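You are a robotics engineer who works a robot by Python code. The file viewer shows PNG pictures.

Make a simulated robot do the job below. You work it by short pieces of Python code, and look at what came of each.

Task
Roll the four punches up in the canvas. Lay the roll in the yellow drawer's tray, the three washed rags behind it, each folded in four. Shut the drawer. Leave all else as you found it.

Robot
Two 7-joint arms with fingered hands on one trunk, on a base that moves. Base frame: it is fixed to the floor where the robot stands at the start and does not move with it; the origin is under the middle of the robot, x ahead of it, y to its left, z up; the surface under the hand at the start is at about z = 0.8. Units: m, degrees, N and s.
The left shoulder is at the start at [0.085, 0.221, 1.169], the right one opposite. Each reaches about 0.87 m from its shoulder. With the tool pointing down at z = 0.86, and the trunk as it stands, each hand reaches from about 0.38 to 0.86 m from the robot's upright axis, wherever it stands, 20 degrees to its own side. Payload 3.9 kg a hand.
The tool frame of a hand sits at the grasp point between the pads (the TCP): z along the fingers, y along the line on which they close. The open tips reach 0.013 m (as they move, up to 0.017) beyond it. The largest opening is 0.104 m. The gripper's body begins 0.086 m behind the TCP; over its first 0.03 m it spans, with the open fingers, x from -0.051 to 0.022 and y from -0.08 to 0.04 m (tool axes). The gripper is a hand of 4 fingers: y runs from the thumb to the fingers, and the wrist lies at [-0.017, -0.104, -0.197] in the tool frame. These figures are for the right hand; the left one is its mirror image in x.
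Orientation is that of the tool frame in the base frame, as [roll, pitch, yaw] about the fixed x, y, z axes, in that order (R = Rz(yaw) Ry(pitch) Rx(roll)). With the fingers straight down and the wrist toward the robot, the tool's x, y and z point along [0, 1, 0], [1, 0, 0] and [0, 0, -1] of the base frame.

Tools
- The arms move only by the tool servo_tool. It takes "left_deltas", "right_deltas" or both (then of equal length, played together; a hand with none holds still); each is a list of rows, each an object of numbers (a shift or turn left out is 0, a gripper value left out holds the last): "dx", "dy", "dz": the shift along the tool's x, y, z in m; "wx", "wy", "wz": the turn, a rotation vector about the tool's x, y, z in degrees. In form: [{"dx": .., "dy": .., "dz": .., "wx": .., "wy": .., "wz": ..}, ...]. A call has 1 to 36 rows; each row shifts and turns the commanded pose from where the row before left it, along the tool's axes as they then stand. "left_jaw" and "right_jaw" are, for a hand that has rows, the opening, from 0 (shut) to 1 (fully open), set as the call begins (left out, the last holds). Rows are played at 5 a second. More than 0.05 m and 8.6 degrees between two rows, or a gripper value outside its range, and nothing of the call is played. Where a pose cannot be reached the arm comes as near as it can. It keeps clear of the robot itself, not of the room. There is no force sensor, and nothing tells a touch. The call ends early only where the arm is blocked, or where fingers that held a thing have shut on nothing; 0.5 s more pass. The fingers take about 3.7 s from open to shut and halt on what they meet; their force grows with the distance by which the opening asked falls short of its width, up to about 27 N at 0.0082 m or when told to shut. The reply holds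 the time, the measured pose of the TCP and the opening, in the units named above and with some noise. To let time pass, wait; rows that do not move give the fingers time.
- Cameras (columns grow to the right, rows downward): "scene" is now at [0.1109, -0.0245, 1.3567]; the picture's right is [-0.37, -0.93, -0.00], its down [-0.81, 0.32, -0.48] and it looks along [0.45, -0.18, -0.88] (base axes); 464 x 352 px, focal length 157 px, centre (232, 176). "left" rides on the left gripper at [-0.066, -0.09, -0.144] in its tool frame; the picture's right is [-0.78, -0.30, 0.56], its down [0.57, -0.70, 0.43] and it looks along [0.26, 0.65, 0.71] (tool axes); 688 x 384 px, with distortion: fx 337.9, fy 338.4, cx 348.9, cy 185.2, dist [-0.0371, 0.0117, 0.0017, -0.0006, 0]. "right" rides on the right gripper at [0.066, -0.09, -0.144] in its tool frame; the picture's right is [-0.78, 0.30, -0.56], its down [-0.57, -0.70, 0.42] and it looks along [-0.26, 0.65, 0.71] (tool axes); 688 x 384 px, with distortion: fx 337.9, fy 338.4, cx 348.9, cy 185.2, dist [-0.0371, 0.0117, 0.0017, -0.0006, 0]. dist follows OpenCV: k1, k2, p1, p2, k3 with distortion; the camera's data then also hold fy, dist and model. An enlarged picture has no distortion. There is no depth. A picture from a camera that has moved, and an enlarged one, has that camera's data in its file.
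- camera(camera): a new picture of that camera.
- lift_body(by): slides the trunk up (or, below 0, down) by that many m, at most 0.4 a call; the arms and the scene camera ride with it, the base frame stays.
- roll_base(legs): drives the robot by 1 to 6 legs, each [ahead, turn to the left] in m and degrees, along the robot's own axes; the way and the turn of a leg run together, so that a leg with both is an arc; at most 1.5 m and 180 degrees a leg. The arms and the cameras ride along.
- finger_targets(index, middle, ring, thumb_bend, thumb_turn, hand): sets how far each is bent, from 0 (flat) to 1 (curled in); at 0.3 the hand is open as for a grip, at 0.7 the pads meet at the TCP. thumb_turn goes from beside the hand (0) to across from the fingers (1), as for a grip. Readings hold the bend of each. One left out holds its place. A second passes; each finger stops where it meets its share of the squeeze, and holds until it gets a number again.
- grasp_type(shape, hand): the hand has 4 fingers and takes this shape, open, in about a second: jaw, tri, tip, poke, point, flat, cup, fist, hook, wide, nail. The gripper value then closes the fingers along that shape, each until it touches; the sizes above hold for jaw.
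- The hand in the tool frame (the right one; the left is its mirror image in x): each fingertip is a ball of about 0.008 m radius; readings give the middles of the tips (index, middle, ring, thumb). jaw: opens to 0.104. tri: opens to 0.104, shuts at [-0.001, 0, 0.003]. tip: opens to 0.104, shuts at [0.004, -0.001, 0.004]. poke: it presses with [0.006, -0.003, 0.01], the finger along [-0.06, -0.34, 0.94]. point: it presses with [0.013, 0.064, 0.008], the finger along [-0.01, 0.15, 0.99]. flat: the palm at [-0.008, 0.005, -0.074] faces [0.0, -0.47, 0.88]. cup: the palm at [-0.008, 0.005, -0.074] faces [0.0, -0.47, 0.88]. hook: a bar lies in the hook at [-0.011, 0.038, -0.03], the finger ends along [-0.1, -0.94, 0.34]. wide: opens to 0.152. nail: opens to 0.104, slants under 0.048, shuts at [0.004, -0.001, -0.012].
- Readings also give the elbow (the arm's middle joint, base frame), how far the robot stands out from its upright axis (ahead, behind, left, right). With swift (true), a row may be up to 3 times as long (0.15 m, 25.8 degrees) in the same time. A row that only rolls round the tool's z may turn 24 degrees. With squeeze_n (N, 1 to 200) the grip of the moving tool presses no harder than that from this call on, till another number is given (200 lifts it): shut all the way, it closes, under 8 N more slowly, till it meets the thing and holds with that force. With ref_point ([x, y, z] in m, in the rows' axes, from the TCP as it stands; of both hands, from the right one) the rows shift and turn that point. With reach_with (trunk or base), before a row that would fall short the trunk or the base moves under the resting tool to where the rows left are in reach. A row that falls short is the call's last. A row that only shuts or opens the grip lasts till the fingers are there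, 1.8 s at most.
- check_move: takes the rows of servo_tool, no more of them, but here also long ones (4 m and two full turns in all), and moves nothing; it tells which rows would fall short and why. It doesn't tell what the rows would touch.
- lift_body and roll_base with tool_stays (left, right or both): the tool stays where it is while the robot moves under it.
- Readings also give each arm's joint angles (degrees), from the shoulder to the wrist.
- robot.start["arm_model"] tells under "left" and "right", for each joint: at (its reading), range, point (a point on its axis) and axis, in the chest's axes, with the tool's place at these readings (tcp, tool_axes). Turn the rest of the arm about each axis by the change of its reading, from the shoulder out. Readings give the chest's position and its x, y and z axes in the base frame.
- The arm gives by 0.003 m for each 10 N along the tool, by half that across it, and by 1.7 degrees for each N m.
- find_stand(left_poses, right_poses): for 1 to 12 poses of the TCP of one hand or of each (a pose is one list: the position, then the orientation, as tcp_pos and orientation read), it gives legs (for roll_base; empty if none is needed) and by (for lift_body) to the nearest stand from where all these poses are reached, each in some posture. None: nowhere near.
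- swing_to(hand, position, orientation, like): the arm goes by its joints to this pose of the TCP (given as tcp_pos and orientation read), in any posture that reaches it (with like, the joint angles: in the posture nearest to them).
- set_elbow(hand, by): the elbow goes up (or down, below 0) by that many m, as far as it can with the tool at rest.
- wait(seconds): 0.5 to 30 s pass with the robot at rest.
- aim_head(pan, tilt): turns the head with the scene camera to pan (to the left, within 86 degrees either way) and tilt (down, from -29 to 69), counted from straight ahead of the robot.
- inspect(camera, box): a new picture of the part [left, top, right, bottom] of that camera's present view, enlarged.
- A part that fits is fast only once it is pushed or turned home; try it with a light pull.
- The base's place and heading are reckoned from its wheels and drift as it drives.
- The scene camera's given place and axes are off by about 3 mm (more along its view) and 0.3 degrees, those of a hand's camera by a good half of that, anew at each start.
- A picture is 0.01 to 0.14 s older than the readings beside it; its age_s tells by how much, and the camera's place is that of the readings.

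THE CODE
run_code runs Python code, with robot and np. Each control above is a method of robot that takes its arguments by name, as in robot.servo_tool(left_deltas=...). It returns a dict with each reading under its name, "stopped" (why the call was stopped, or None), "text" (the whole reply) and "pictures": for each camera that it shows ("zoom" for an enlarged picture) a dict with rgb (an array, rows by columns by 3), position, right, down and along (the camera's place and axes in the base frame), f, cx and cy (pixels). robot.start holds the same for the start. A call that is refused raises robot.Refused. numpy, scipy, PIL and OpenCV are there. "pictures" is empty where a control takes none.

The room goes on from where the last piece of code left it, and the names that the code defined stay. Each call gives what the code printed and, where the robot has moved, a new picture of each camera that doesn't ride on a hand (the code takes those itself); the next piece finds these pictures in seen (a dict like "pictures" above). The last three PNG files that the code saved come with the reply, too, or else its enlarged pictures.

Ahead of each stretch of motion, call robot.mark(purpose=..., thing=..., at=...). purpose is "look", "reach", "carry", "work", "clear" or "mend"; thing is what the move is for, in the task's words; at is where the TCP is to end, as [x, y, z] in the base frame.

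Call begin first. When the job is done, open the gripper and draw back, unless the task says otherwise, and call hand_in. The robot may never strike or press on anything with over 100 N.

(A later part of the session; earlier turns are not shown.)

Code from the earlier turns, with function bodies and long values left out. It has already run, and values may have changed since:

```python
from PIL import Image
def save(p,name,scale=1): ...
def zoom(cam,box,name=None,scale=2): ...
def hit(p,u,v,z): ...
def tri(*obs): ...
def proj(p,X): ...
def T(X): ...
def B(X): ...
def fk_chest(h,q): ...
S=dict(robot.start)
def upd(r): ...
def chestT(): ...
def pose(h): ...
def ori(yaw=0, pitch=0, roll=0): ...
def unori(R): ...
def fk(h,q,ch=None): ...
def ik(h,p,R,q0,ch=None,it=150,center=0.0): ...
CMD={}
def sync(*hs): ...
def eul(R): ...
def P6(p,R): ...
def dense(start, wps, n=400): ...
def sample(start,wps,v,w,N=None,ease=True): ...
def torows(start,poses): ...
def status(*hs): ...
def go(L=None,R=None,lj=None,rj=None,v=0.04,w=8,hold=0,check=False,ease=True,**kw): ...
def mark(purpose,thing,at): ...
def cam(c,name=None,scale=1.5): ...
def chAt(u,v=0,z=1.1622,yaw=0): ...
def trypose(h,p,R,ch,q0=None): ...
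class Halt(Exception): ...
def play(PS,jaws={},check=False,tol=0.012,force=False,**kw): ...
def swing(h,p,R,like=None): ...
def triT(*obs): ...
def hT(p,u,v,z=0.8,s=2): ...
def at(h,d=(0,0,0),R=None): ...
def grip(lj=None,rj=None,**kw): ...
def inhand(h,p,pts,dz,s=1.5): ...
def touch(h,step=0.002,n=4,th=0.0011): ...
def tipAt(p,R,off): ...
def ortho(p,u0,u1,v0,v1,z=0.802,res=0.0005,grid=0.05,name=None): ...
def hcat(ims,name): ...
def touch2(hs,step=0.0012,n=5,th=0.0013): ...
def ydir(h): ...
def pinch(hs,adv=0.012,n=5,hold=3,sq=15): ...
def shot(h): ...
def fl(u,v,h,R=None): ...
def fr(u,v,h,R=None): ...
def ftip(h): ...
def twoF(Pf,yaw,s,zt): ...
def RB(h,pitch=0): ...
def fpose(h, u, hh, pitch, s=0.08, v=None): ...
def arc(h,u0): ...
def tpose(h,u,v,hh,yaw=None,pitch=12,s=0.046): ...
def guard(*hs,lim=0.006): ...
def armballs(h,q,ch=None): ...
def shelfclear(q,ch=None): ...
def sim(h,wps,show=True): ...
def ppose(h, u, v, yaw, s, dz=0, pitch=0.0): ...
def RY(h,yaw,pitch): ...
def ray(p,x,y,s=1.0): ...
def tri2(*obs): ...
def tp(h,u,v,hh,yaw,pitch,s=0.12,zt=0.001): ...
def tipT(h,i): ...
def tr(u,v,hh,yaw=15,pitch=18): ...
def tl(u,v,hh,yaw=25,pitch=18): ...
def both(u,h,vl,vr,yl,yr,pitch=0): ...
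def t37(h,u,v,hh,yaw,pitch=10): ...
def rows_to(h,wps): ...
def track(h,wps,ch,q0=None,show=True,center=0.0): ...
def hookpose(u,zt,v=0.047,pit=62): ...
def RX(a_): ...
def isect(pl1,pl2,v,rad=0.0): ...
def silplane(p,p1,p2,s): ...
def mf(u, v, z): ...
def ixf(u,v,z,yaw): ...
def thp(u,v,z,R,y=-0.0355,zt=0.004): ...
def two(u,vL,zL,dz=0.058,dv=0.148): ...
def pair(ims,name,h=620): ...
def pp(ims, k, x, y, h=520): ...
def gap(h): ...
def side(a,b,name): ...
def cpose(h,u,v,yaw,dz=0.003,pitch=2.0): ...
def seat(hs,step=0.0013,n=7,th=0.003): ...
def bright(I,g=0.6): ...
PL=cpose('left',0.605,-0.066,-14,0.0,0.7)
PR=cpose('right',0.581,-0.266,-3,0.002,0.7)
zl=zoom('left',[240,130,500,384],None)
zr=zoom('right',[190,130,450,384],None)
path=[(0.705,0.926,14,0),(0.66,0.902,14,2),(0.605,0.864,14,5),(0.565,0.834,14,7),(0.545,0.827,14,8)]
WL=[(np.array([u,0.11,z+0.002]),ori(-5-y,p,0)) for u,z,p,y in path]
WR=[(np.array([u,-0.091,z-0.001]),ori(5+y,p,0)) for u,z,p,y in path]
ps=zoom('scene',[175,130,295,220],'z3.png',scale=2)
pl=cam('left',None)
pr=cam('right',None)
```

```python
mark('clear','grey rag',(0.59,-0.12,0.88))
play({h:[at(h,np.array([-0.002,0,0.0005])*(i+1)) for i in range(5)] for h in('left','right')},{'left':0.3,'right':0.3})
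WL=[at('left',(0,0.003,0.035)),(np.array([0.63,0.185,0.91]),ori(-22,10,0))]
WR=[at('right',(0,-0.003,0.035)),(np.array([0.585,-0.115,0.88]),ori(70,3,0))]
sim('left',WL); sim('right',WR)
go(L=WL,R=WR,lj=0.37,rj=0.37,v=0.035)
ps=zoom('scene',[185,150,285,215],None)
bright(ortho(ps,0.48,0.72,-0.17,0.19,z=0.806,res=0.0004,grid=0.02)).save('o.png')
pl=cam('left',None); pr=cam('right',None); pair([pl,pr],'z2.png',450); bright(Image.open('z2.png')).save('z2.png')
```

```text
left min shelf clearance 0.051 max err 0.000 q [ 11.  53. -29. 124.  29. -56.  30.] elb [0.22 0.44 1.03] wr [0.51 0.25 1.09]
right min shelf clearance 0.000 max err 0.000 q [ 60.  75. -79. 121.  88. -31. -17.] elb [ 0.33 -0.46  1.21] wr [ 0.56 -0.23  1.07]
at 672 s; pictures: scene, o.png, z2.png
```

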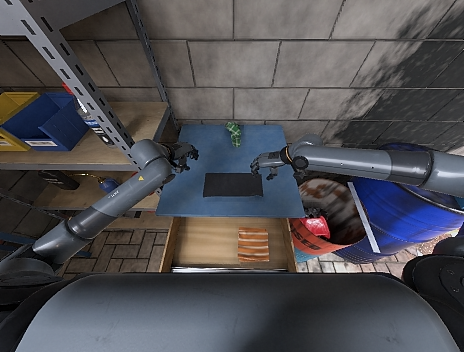

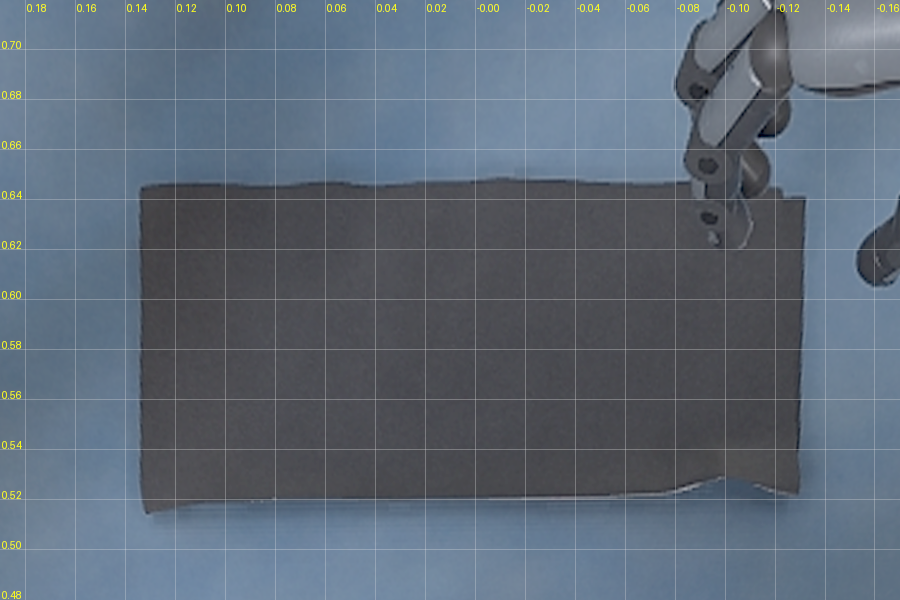

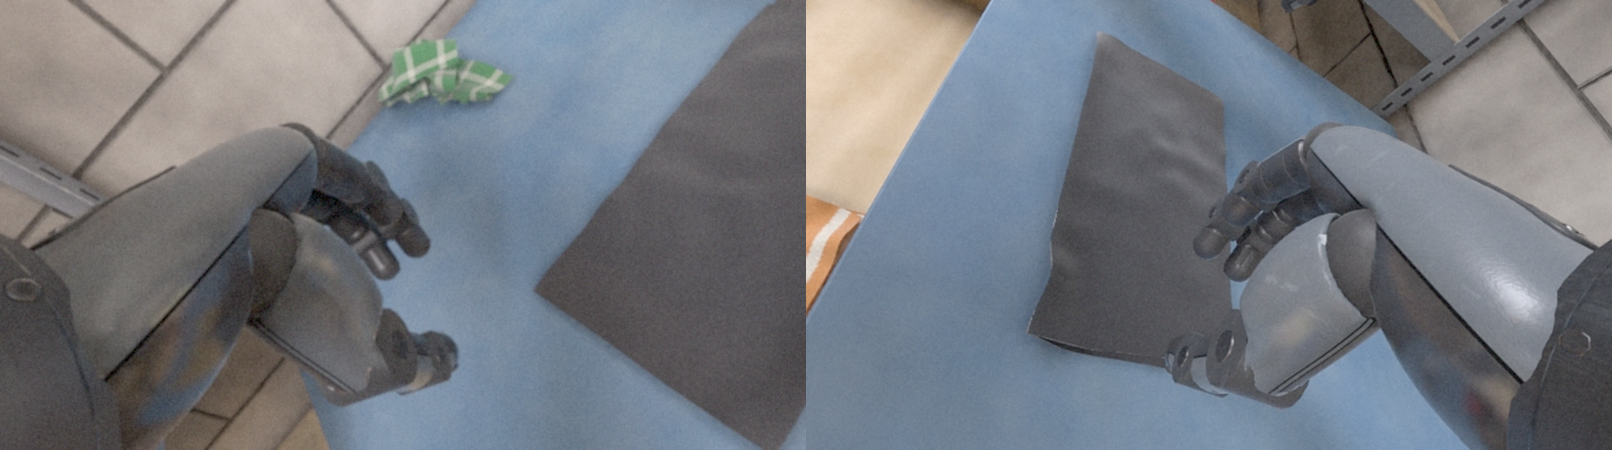

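```python
PR=cpose('right',0.588,0.005,89,0.002,0.8)
mark('reach','grey rag',PR[0])
go(R=[(np.array([0.588,-0.02,0.855]),ori(86,1,0)),(PR[0]+np.array([0,0,0.018]),PR[1]),PR],v=0.03)
seat(['right'],th=0.003)
ps=zoom('scene',[185,150,285,215],None)
a=bright(ortho(ps,0.48,0.70,-0.15,0.15,z=0.806,res=0.0005,grid=0.02))
mark('work','grey rag',(0.588,0.01,0.88))
pinch(['right'],adv=0.005,n=6,hold=3,sq=22)
print(gap('right'),S['right_bend'])
ps=zoom('scene',[185,150,285,215],None)
b=bright(ortho(ps,0.48,0.70,-0.15,0.15,z=0.806,res=0.0005,grid=0.02)); side(a,b,'o.png')
pl=cam('left',None); pr=cam('right',None); pair([pl,pr],'z2.png',450); bright(Image.open('z2.png')).save('z2.png')
```

```text
right z 0.8155 cmd 0.8113 [0.55, 0.55, 0.55, 0.57, 1.0]
(np.float64(18.2), np.float64(18.5)) [0.71, 0.72, 0.72, 0.62, 1.0]
at 680 s; pictures: scene, o.png, z2.png
```

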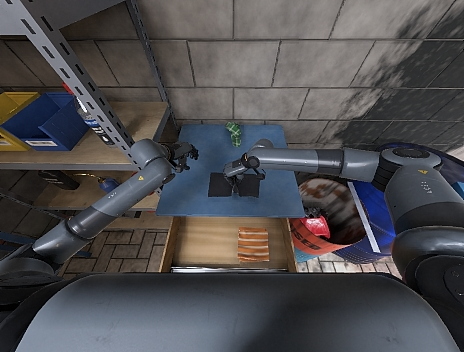

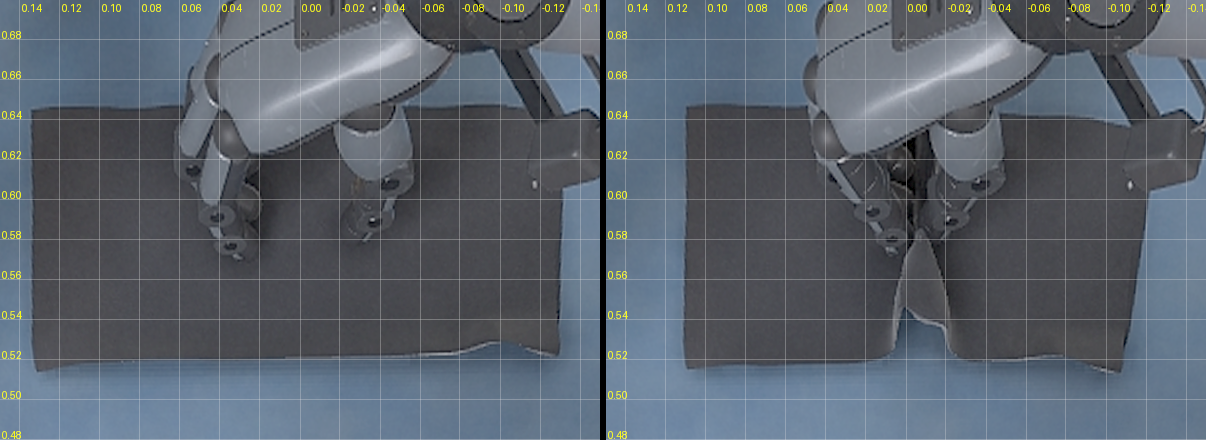

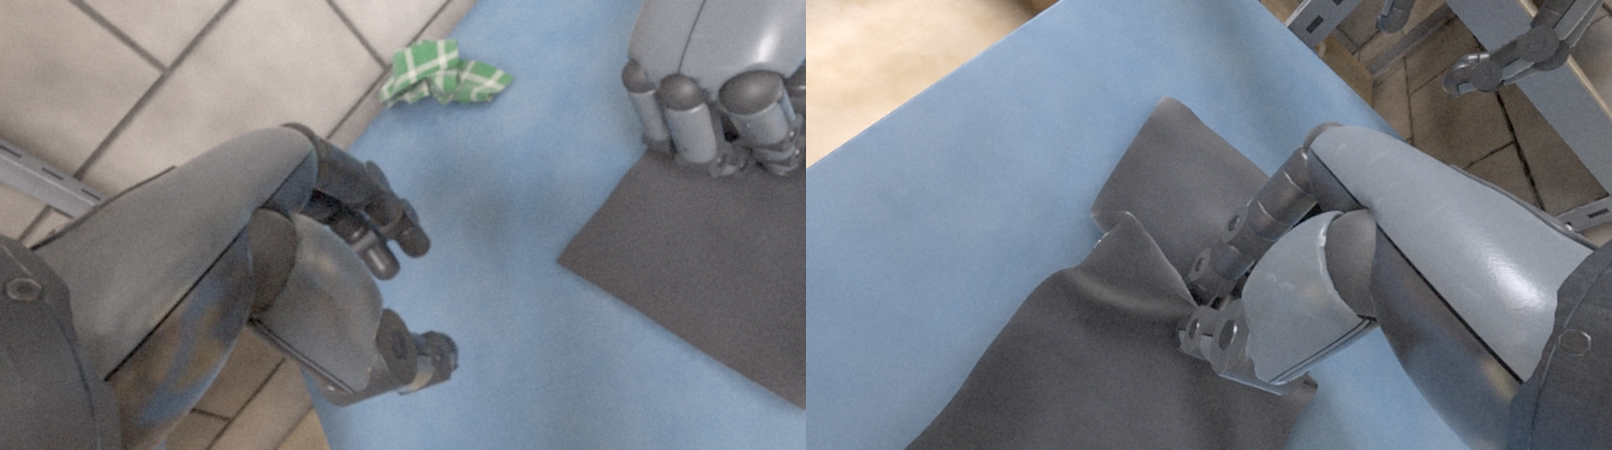

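```python
mark('carry','grey rag',(0.35,0.01,0.712))
r=upd(robot.lift_body(by=0.135)); print(r['stopped']); sync(); status(); print(chestT()[0], gap('right'))
pl=cam('left',None); pr=cam('right',None); pair([pl,pr],'z2.png',450); bright(Image.open('z2.png')).save('z2.png')
ps=zoom('scene',[190,150,280,230],'z3.png',scale=2); bright(Image.open('z3.png')).save('z3.png')
```

```text
None
L p [0.6317 0.1849 1.0443] ypr [-22.1   9.7  -0.3] err mm [0. 0. 0.] w 0.0378 bend [0.55, 0.56, 0.55, 0.57, 1.0] q [11.2, 53.0, -29.6, 124.2, 29.9, -56.1, 30.6] elb [0.22 0.45 1.17]
R p [0.5884 0.01   0.9434] ypr [88.8  0.7  0.1] err mm [0. 0. 0.] w 0.0 bend [0.71, 0.72, 0.72, 0.63, 1.0] q [62.4, 46.5, -82.6, 100.4, 91.1, -37.4, -31.5] elb [ 0.41 -0.36  1.27]
[0.0825 0.0021 1.3443] (np.float64(18.5), np.float64(20.3))
at 683 s; pictures: scene, z2.png, z3.png
```

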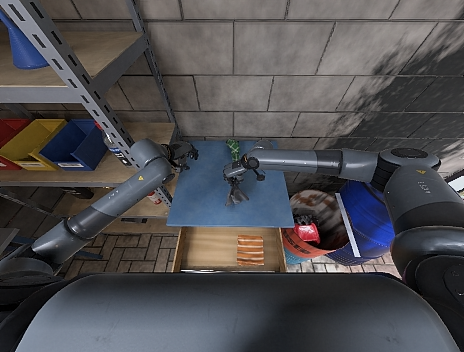

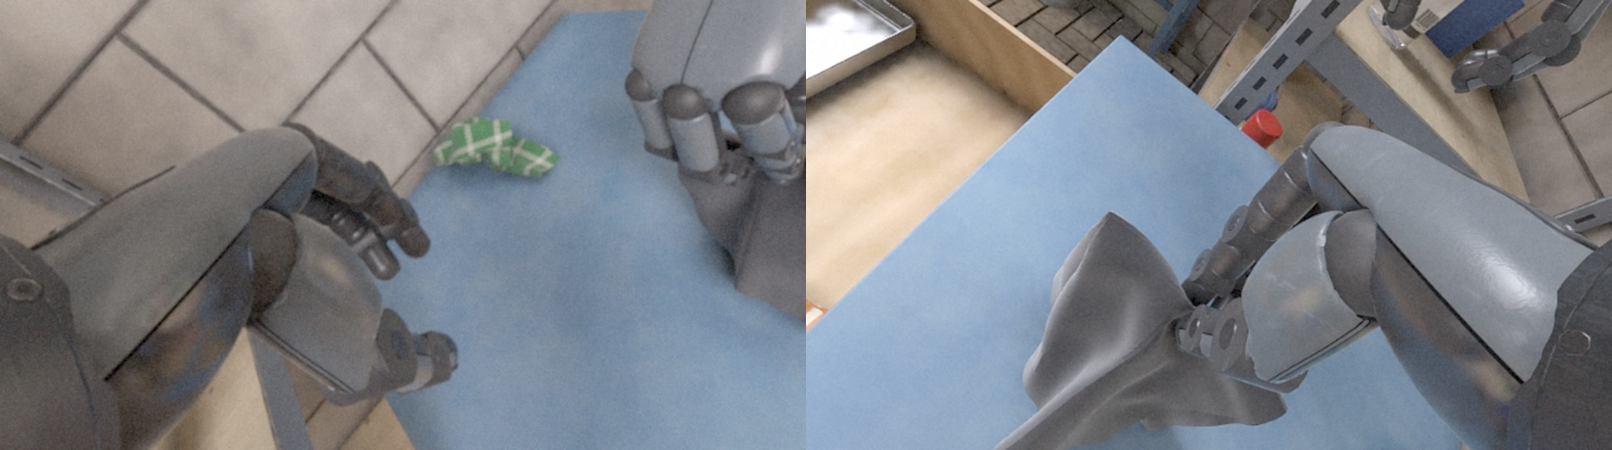

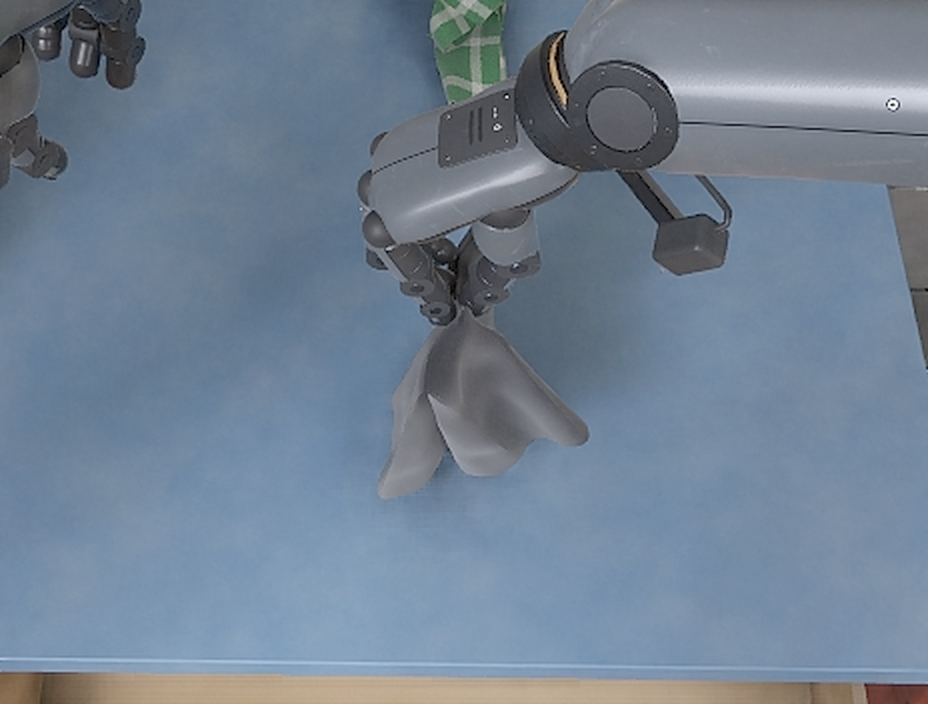

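```python
Rw=ori(90,18,0)
W0=[(np.array([0.53,0.03,0.968]),ori(89,5,0)),(np.array([0.44,0.09,0.968]),ori(90,10,0)),(np.array([0.365,0.19,0.955]),Rw),(np.array([0.35,0.275,0.935]),Rw),(np.array([0.35,0.315,0.905]),Rw),(np.array([0.35,0.315,0.85]),Rw),(np.array([0.35,0.29,0.815]),Rw)]
track('right',W0,chestT(),center=0.01)
go(R=W0,v=0.035,check=True)
go(R=W0,v=0.035)
status('right'); print(gap('right'))
pr=cam('right','z1.png'); bright(Image.open('z1.png')).save('z1.png')
ps=zoom('scene',[145,205,235,275],'z3.png',scale=2); bright(Image.open('z3.png')).save('z3.png')
```

```text
r [0.53 0.03 0.97] err 0.000 q [ 55.  51. -79. 115.  78. -36. -20.] elb [ 0.39 -0.39  1.26] wr [ 0.54 -0.09  1.15] 
r [0.44 0.09 0.97] err 0.000 q [ 42.  45. -77. 124.  53. -38.  -5.] elb [ 0.36 -0.38  1.2 ] wr [ 0.46 -0.05  1.14] 
r [0.36 0.19 0.96] err 0.000 q [ 28.  27. -79. 118.  31. -39.   1.] elb [ 0.31 -0.31  1.11] wr [0.38 0.03 1.11] 
r [0.35 0.28 0.94] err 0.000 q [ 28.  10. -81. 102.  26. -39.   2.] elb [ 0.3  -0.23  1.09] wr [0.37 0.11 1.09] 
r [0.35 0.32 0.9 ] err 0.000 q [ 28.   2. -82.  89.  26. -34.   1.] elb [ 0.29 -0.19  1.09] wr [0.37 0.15 1.06] 
r [0.35 0.32 0.85] err 0.000 q [ 27.  -1. -84.  79.  28. -26.  -3.] elb [ 0.28 -0.18  1.09] wr [0.37 0.15 1.  ] 
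r [0.35 0.29 0.82] err 0.000 q [ 25.   2. -86.  77.  30. -22.  -6.] elb [ 0.28 -0.19  1.08] wr [0.37 0.13 0.97] 
17 rows: ok
R p [0.3496 0.2891 0.8158] ypr [90. 18.  0.] err mm [-0.4 -0.9  0.8] w 0.0 bend [0.71, 0.72, 0.72, 0.63, 1.0] q [29.8, 2.9, -90.9, 76.2, 25.3, -17.9, 5.2] elb [ 0.3  -0.19  1.09]
(np.float64(16.9), np.float64(18.3))
at 688 s; pictures: scene, z1.png, z3.png
```

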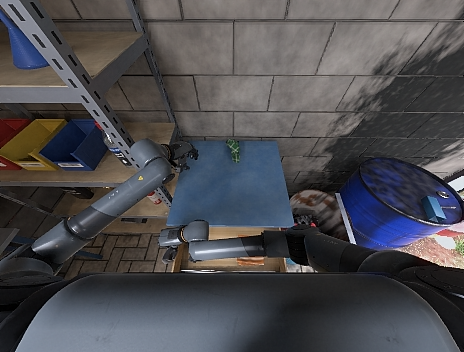

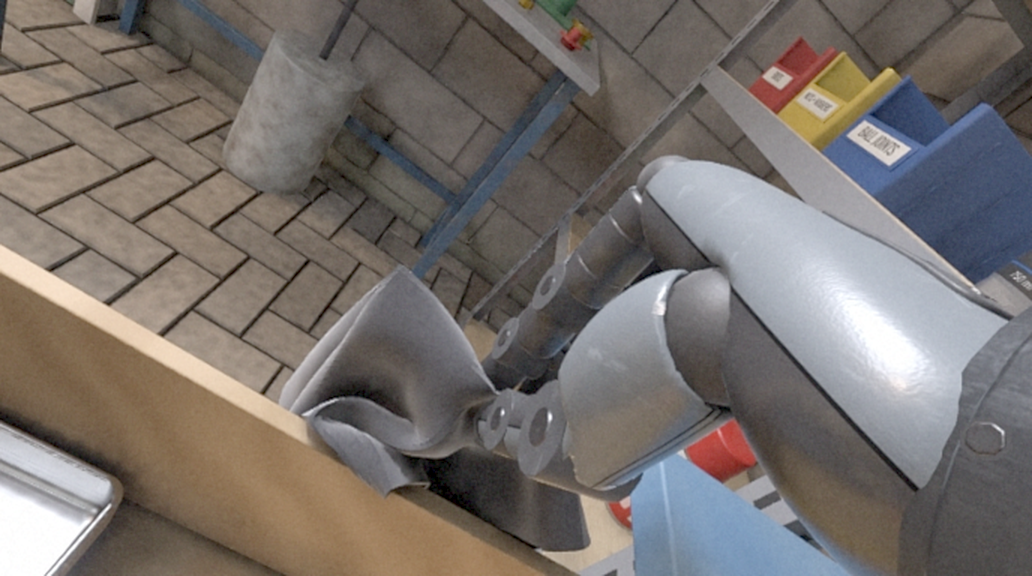

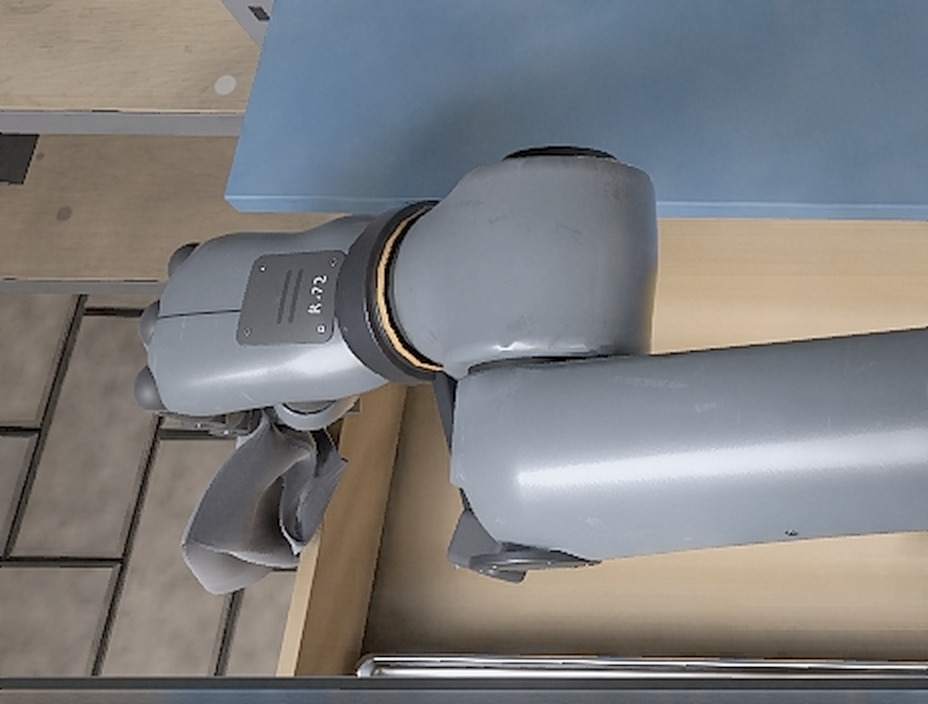

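```python
mark('mend','grey rag',(0.35,0.345,0.815))
Wx=[(np.array([0.35,0.345,0.825]),Rw),(np.array([0.35,0.35,0.812]),Rw)]
track('right',Wx,chestT(),center=0.01)
go(R=Wx,v=0.02)
status('right'); print(gap('right'))
pr=cam('right','z1.png'); bright(Image.open('z1.png')).save('z1.png')
ps=zoom('scene',[135,205,225,275],'z3.png',scale=2); bright(Image.open('z3.png')).save('z3.png')
```

```text
r [0.35 0.34 0.82] err 0.000 q [ 32.  -8. -90.  65.  29. -18.   3.] elb [ 0.29 -0.14  1.1 ] wr [0.37 0.18 0.98] 
r [0.35 0.35 0.81] err 0.000 q [ 31. -11. -91.  60.  32. -16.  -0.] elb [ 0.29 -0.12  1.1 ] wr [0.37 0.19 0.97] 
Traceback (most recent call last):
  File "code258", line 4, in <module>
    go(R=Wx,v=0.02)
    ~~^^^^^^^^^^^^^
  File "code7", line 59, in go
    return play(PS,{'left':lj,'right':rj},check,**kw)
  File "code10", line 11, in play
    if 'every row is in reach' not in c and not force: raise Halt(c['text'])
                                                       ^^^^^^^^^^^^^^^^^^^^^
Halt: right hand would fall short: row 4 (row 4: the arm would meet the robot's body; short by 0.004 m and 0.0 degrees; the last pose is in reach with the trunk moved by -0.05 m; with reach_with the robot looks for a place from which the rows are in reach)
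right fingertips at the last pose, as now bent (base frame): [[0.453, 0.186, 0.81], [0.47, 0.18, 0.809], [0.486, 0.172, 0.813], [0.455, 0.169, 0.806]]
at 688 s; pictures: scene
```

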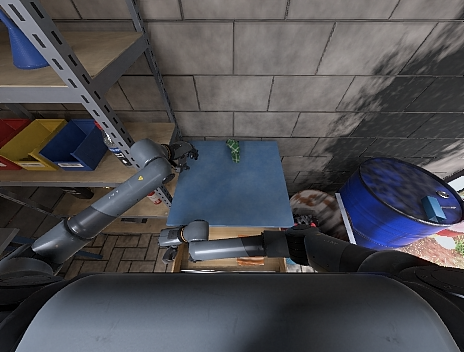

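```python
Rw2=ori(90,30,0)
Wx=[(np.array([0.35,0.335,0.825]),Rw2),(np.array([0.35,0.35,0.815]),Rw2)]
go(R=Wx,v=0.02,check=True)
go(R=Wx,v=0.02)
status('right'); print(gap('right'))
pr=cam('right','z1.png'); bright(Image.open('z1.png')).save('z1.png')
ps=zoom('scene',[135,205,225,275],'z3.png',scale=2); bright(Image.open('z3.png')).save('z3.png')
```

```text
5 rows: ["right hand would fall short: row 5 (row 5: the arm would meet the robot's body; short by 0.006 m and 0.0 degrees; the last pose is in reach with the trunk moved by -0.05 m; with reach_with the robot looks for a place from which the rows are in reach)"]
Traceback (most recent call last):
  File "code259", line 4, in <module>
    go(R=Wx,v=0.02)
    ~~^^^^^^^^^^^^^
  File "code7", line 59, in go
    return play(PS,{'left':lj,'right':rj},check,**kw)
  File "code10", line 11, in play
    if 'every row is in reach' not in c and not force: raise Halt(c['text'])
                                                       ^^^^^^^^^^^^^^^^^^^^^
Halt: right hand would fall short: row 5 (row 5: the arm would meet the robot's body; short by 0.006 m and 0.0 degrees; the last pose is in reach with the trunk moved by -0.05 m; with reach_with the robot looks for a place from which the rows are in reach)
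right fingertips at the last pose, as now bent (base frame): [[0.453, 0.186, 0.813], [0.47, 0.181, 0.812], [0.486, 0.172, 0.816], [0.455, 0.171, 0.806]]
at 688 s; pictures: scene
```

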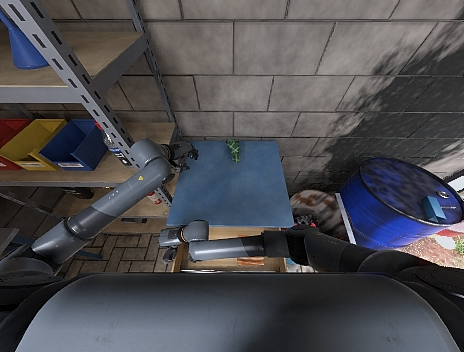

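```python
Wx=[(np.array([0.355,0.338,0.828]),Rw2)]
go(R=Wx,v=0.02)
status('right'); print(gap('right'))
pr=cam('right','z1.png'); bright(Image.open('z1.png')).save('z1.png')
ps=zoom('scene',[135,205,225,275],'z3.png',scale=2); bright(Image.open('z3.png')).save('z3.png')
```

```text
R p [0.3554 0.3376 0.8284] ypr [90.2 30.  -0.2] err mm [ 0.4 -0.4  0.4] w 0.0 bend [0.71, 0.71, 0.72, 0.64, 1.0] q [30.4, -3.7, -92.0, 64.9, 29.3, -1.3, 1.9] elb [ 0.3  -0.16  1.09]
(np.float64(17.7), np.float64(19.3))
at 690 s; pictures: scene, z1.png, z3.png
```

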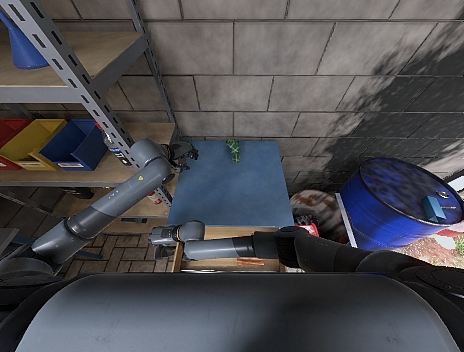

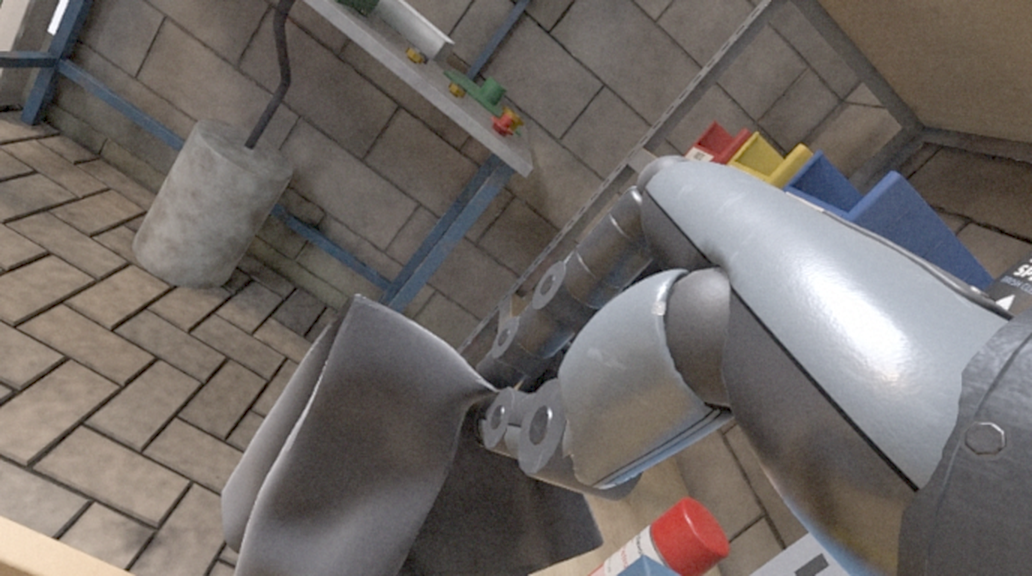

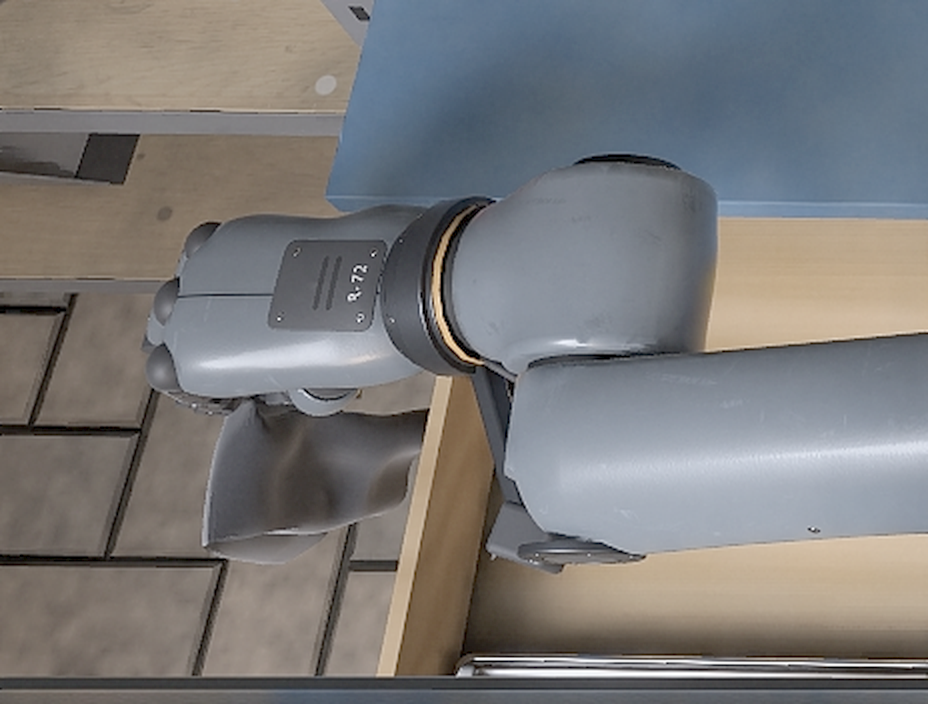

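```python
mark('carry','grey rag',(0.35,0.01,0.712))
go(R=[(np.array([0.352,0.30,0.812]),ori(90,26,0)),(np.array([0.35,0.262,0.805]),ori(90,22,0)),(np.array([0.35,0.225,0.797]),ori(90,20,0))],v=0.015)
pr=cam('right','z1.png'); bright(Image.open('z1.png')).save('z1.png')
ps=zoom('scene',[145,205,235,275],'z3.png',scale=2); bright(Image.open('z3.png')).save('z3.png')
```

```text
at 693 s; pictures: scene, z1.png, z3.png
```

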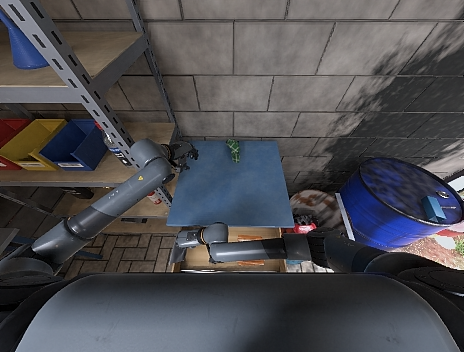

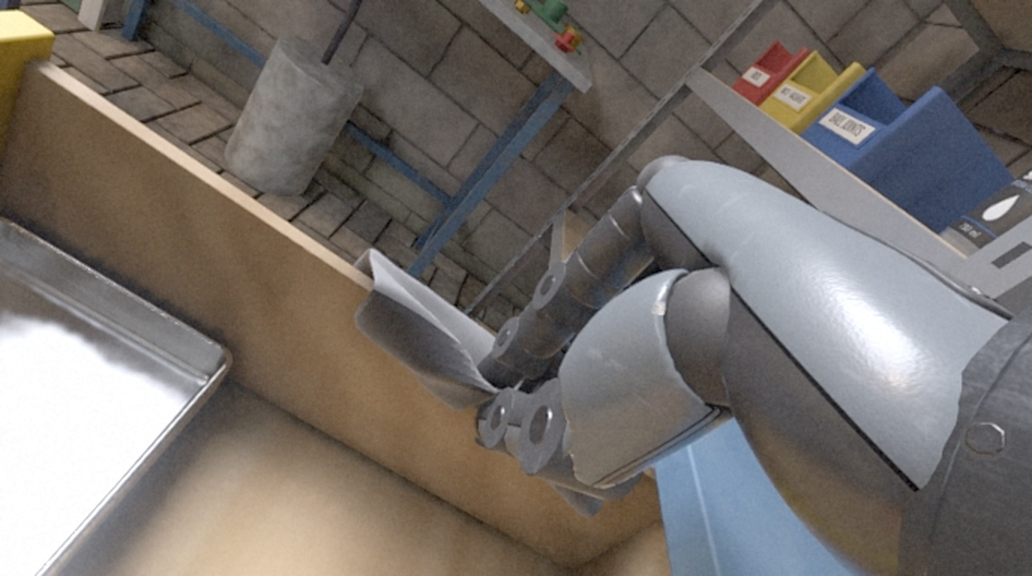

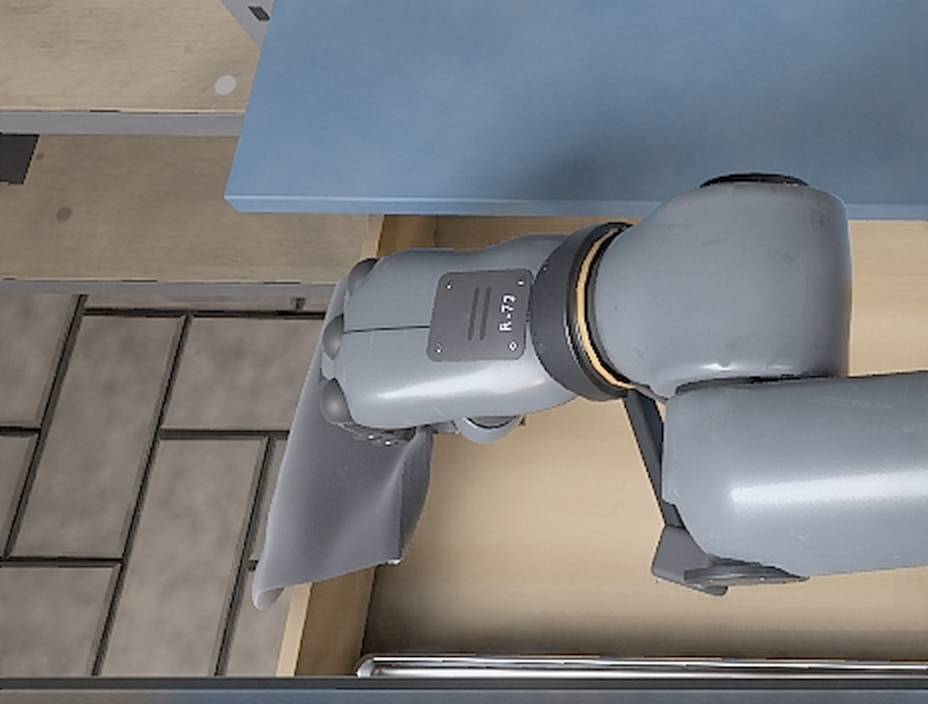

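```python
go(R=[(np.array([0.35,0.19,0.775]),Rw),(np.array([0.35,0.15,0.745]),Rw),(np.array([0.351,0.08,0.726]),ori(90,15,0)),(np.array([0.352,0.03,0.714]),ori(90,10,0)),(np.array([0.352,0.016,0.711]),ori(90,10,0))],v=0.018)
status('right'); guard('right',lim=0.005)
pr=cam('right','z1.png'); bright(Image.open('z1.png')).save('z1.png')
ps=zoom('scene',[175,210,265,275],'z3.png',scale=2); bright(Image.open('z3.png')).save('z3.png')
```

```text
R p [0.3518 0.0146 0.7118] ypr [90.1 10.  -0.1] err mm [-0.2 -1.4  0.8] w 0.0 bend [0.71, 0.72, 0.72, 0.64, 1.0] q [28.2, 37.8, -100.7, 89.1, 24.7, -2.0, 1.9] elb [ 0.29 -0.36  1.13]
at 697 s; pictures: scene, z1.png, z3.png
```

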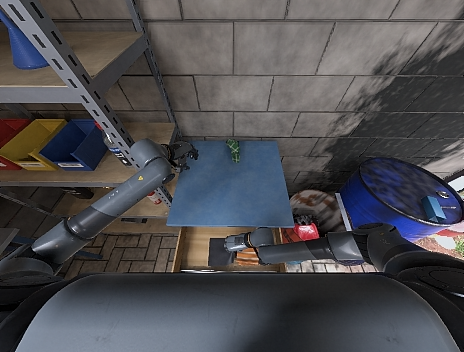

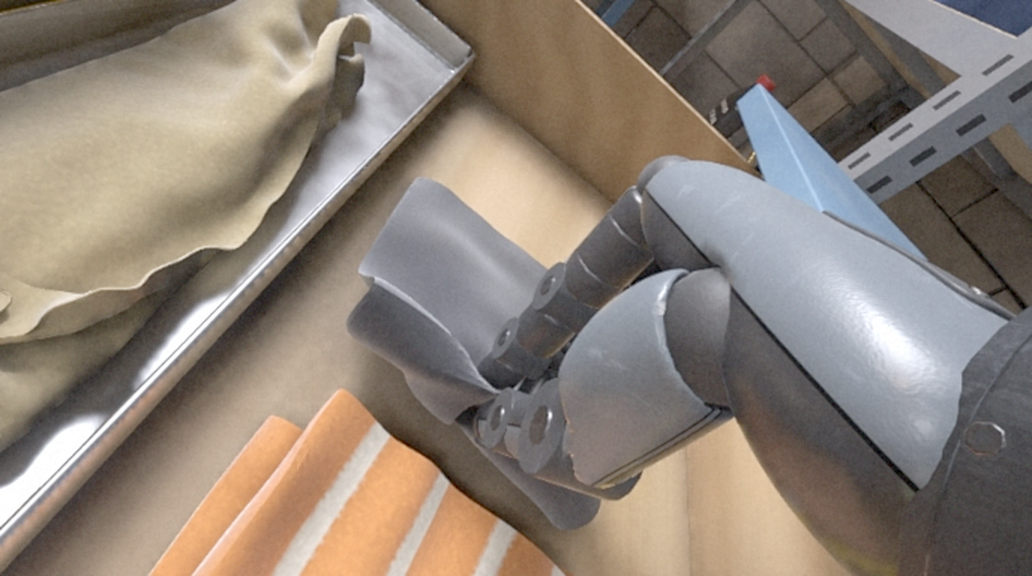

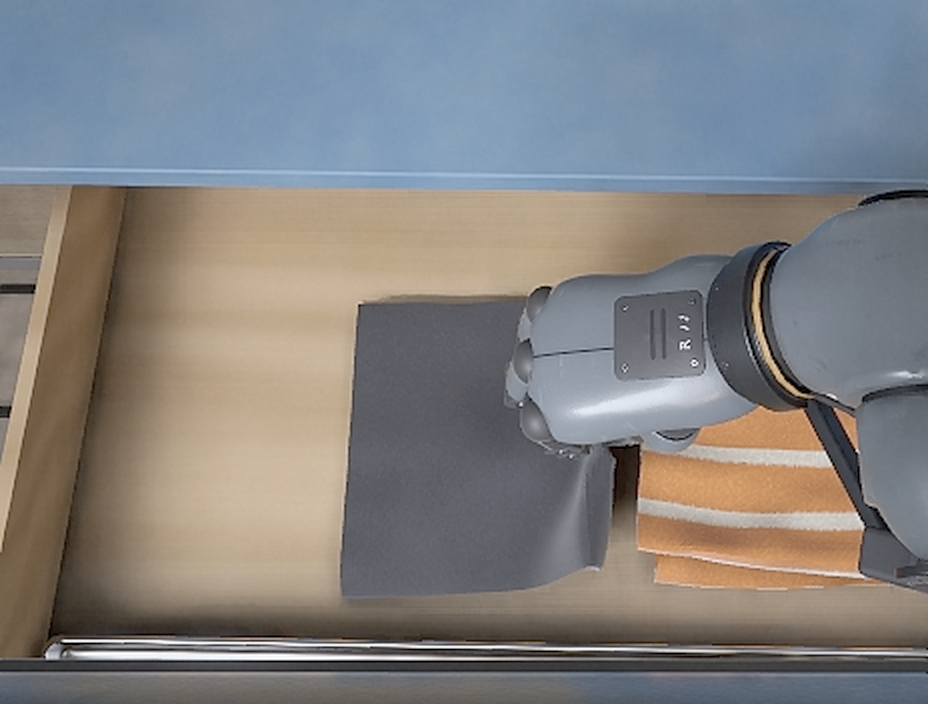

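```python
import inspect as _ins
status()
```

```text
L p [0.6314 0.1851 1.0453] ypr [-22.    9.8  -0.3] err mm [-0.3  0.2  1. ] w 0.0378 bend [0.55, 0.56, 0.55, 0.57, 1.0] q [11.2, 53.0, -29.6, 124.2, 30.0, -56.1, 30.6] elb [0.22 0.45 1.17]
R p [0.3518 0.0146 0.7118] ypr [90.1 10.  -0.1] err mm [-0.2 -1.4  0.8] w 0.0 bend [0.71, 0.72, 0.72, 0.64, 1.0] q [28.2, 37.8, -100.7, 89.1, 24.7, -2.0, 1.9] elb [ 0.29 -0.36  1.13]
at 697 s; pictures: none, as the robot has not moved
```

```python
mark('clear','grey rag',(0.385,-0.17,0.88))
play({'right':[at('right',np.array([0,-0.001,0.0004])*(i+1)) for i in range(5)]},{'right':0.25})
p=CMD['right'][0]
go(R=[(p+np.array([0,-0.003,0.035]),ori(90,10,0)),(np.array([0.36,-0.13,0.80]),ori(85,10,0)),(np.array([0.385,-0.17,0.88]),ori(75,10,0))],v=0.035)
status()
z=zoom('scene',[165,205,295,275],'dr.png',2)
```

```text
L p [0.6313 0.1848 1.0452] ypr [-22.    9.8  -0.3] err mm [-0.4 -0.1  0.9] w 0.0378 bend [0.55, 0.56, 0.55, 0.57, 1.0] q [11.3, 53.0, -29.6, 124.2, 30.0, -56.2, 30.6] elb [0.22 0.45 1.17]
R p [ 0.3849 -0.1702  0.8811] ypr [75.1 10.  -0.3] err mm [-0.1 -0.2  1.1] w 0.0254 bend [0.6, 0.6, 0.6, 0.61, 1.0] q [28.8, 86.3, -94.7, 126.9, 24.2, 3.4, 8.9] elb [ 0.23 -0.5   1.31]
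at 701 s; pictures: scene, dr.png
```

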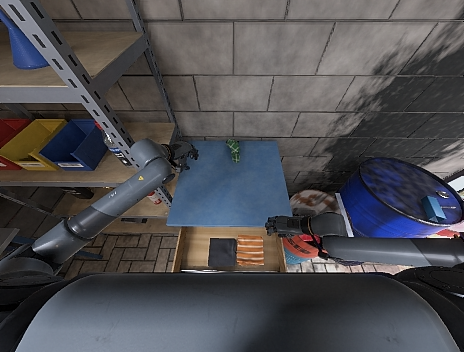

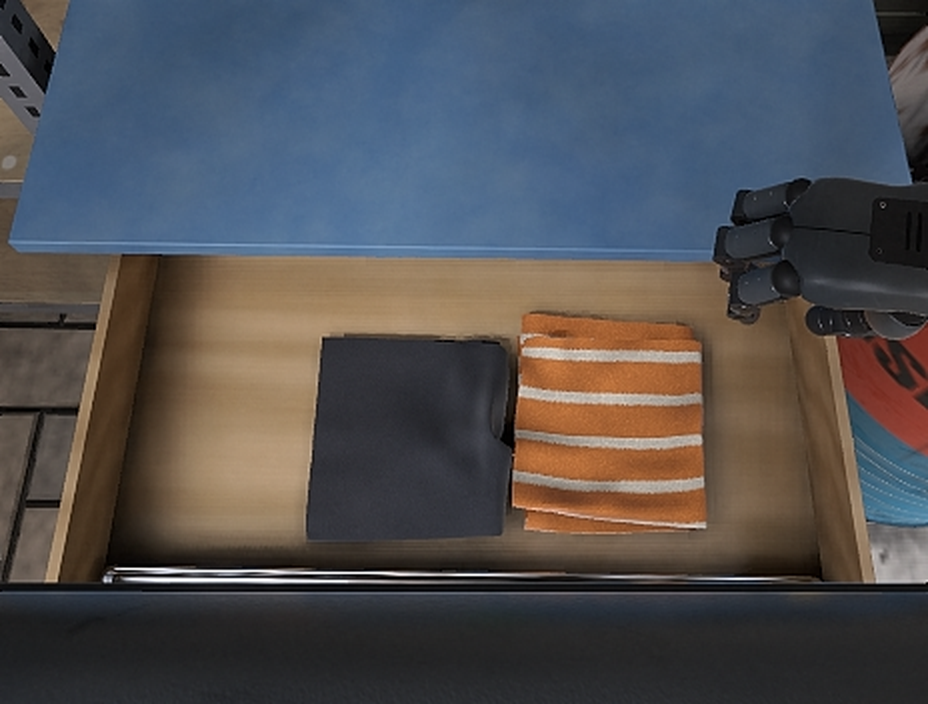

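```python
z=zoom('scene',[200,230,270,275],'dr2.png',1.5)
p=cam('right','r.png',1.5)
I=ortho(z,0.26,0.46,-0.2,0.25,z=0.695,res=0.0005,name='o.png')
```

```text
at 701 s; pictures: dr2.png, r.png, o.png
```

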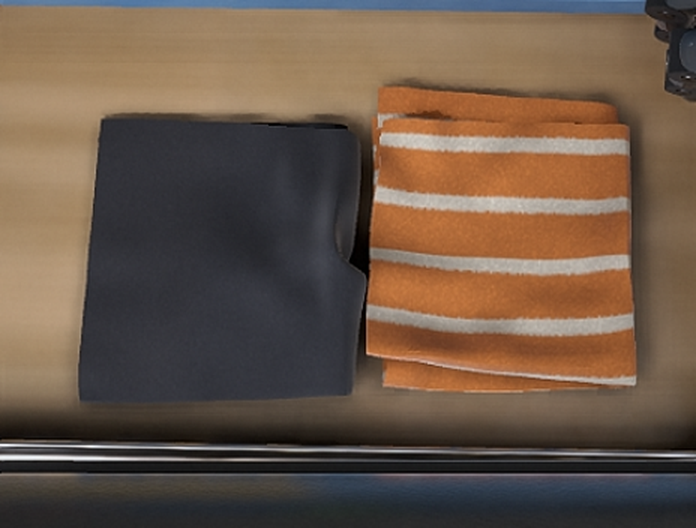

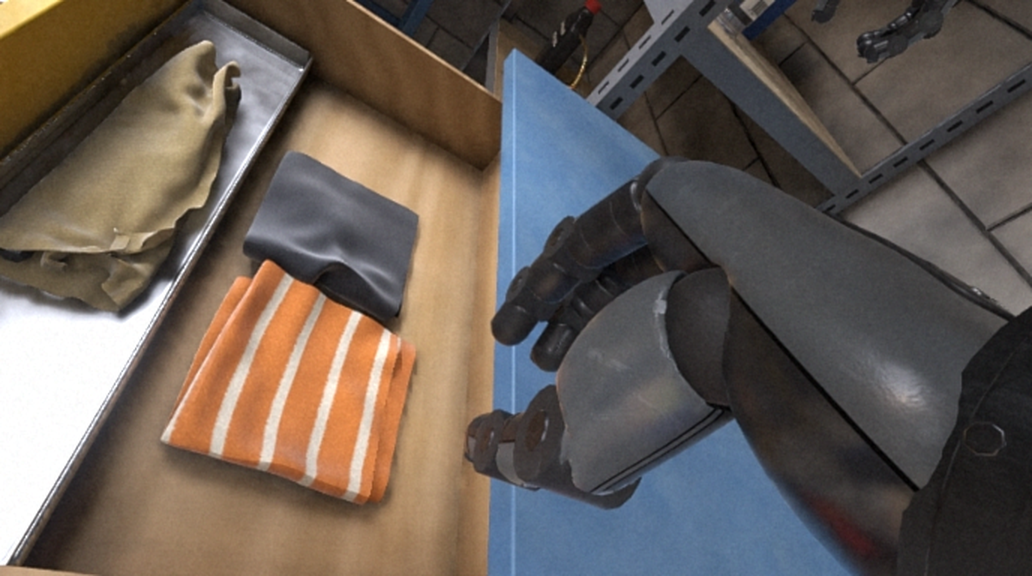

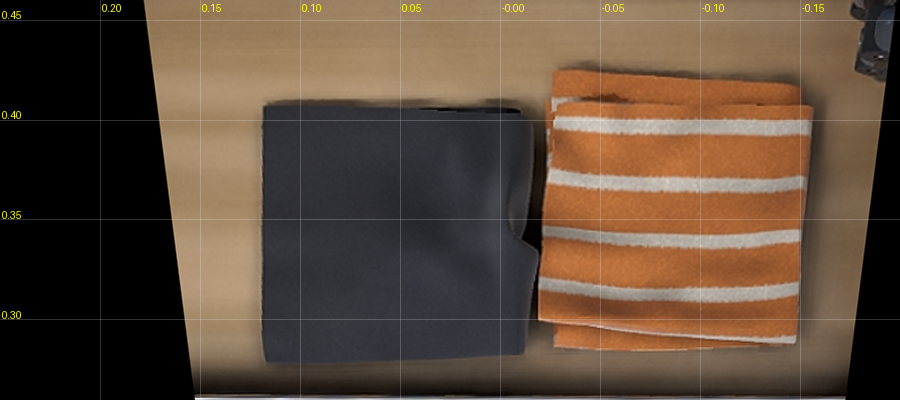

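```python
z=zoom('scene',[215,132,255,168],'g1.png',1.5)
p=cam('left','l.png',1.5)
```

```text
at 701 s; pictures: g1.png, l.png
```

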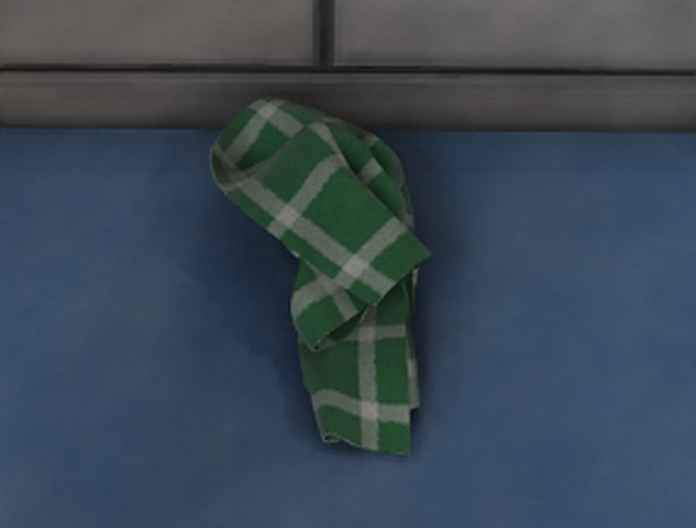

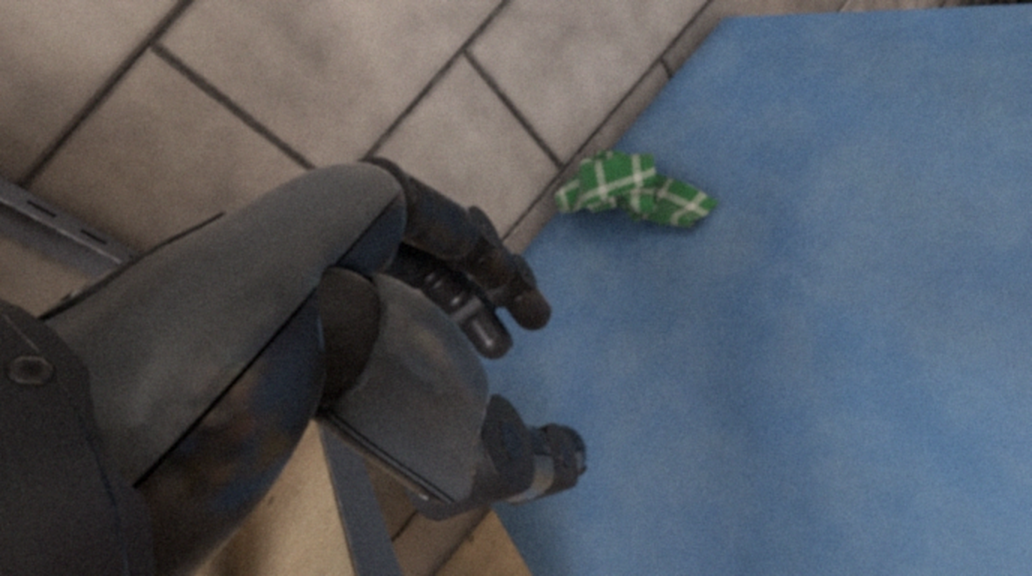

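```python
wp=[(np.array([0.47,-0.16,0.98]),ori(55,10,0)),(np.array([0.70,-0.09,1.035]),ori(15,14,0))]
track('right',wp,chestT(),center=0.01)
go(R=wp,check=True)
```

```text
r [ 0.47 -0.16  0.98] err 0.000 q [ 14.  91. -62. 137.  24. -13.  31.] elb [ 0.2  -0.51  1.33] wr [ 0.41 -0.28  1.16] 
r [ 0.7  -0.09  1.03] err 0.000 q [ 32.  47. -52. 110.  13. -55.  56.] elb [ 0.32 -0.4   1.18] wr [ 0.56 -0.14  1.2 ] 
11 rows: ok
at 701 s; pictures: scene
```

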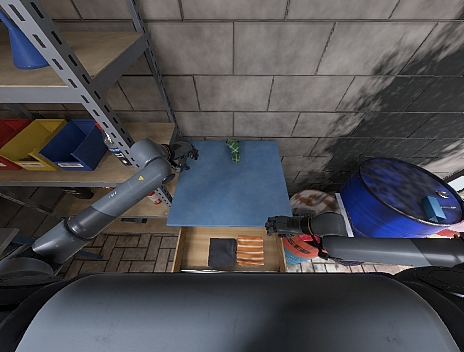

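```python
mark('reach','green rag',(0.70,-0.09,0.90))
go(R=wp)
r=upd(robot.lift_body(by=-0.135)); sync(); status()
print(chestT()[0] if isinstance(chestT(),tuple) else chestT())
pr=cam('right','r.png',1.5)
pl=cam('left','l.png',1.5)
```

```text
L p [0.6317 0.1846 0.9114] ypr [-22.    9.8  -0.3] err mm [0. 0. 0.] w 0.0378 bend [0.55, 0.56, 0.55, 0.57, 1.0] q [11.3, 52.9, -29.5, 124.2, 30.0, -56.2, 30.6] elb [0.22 0.44 1.03]
R p [ 0.6988 -0.0901  0.9023] ypr [15.1 14.  -0.1] err mm [0. 0. 0.] w 0.0254 bend [0.6, 0.6, 0.6, 0.61, 1.0] q [32.4, 47.5, -52.4, 110.2, 13.2, -55.5, 57.3] elb [ 0.32 -0.4   1.05]
[0.0819 0.0021 1.2099]
at 706 s; pictures: scene, r.png, l.png
```

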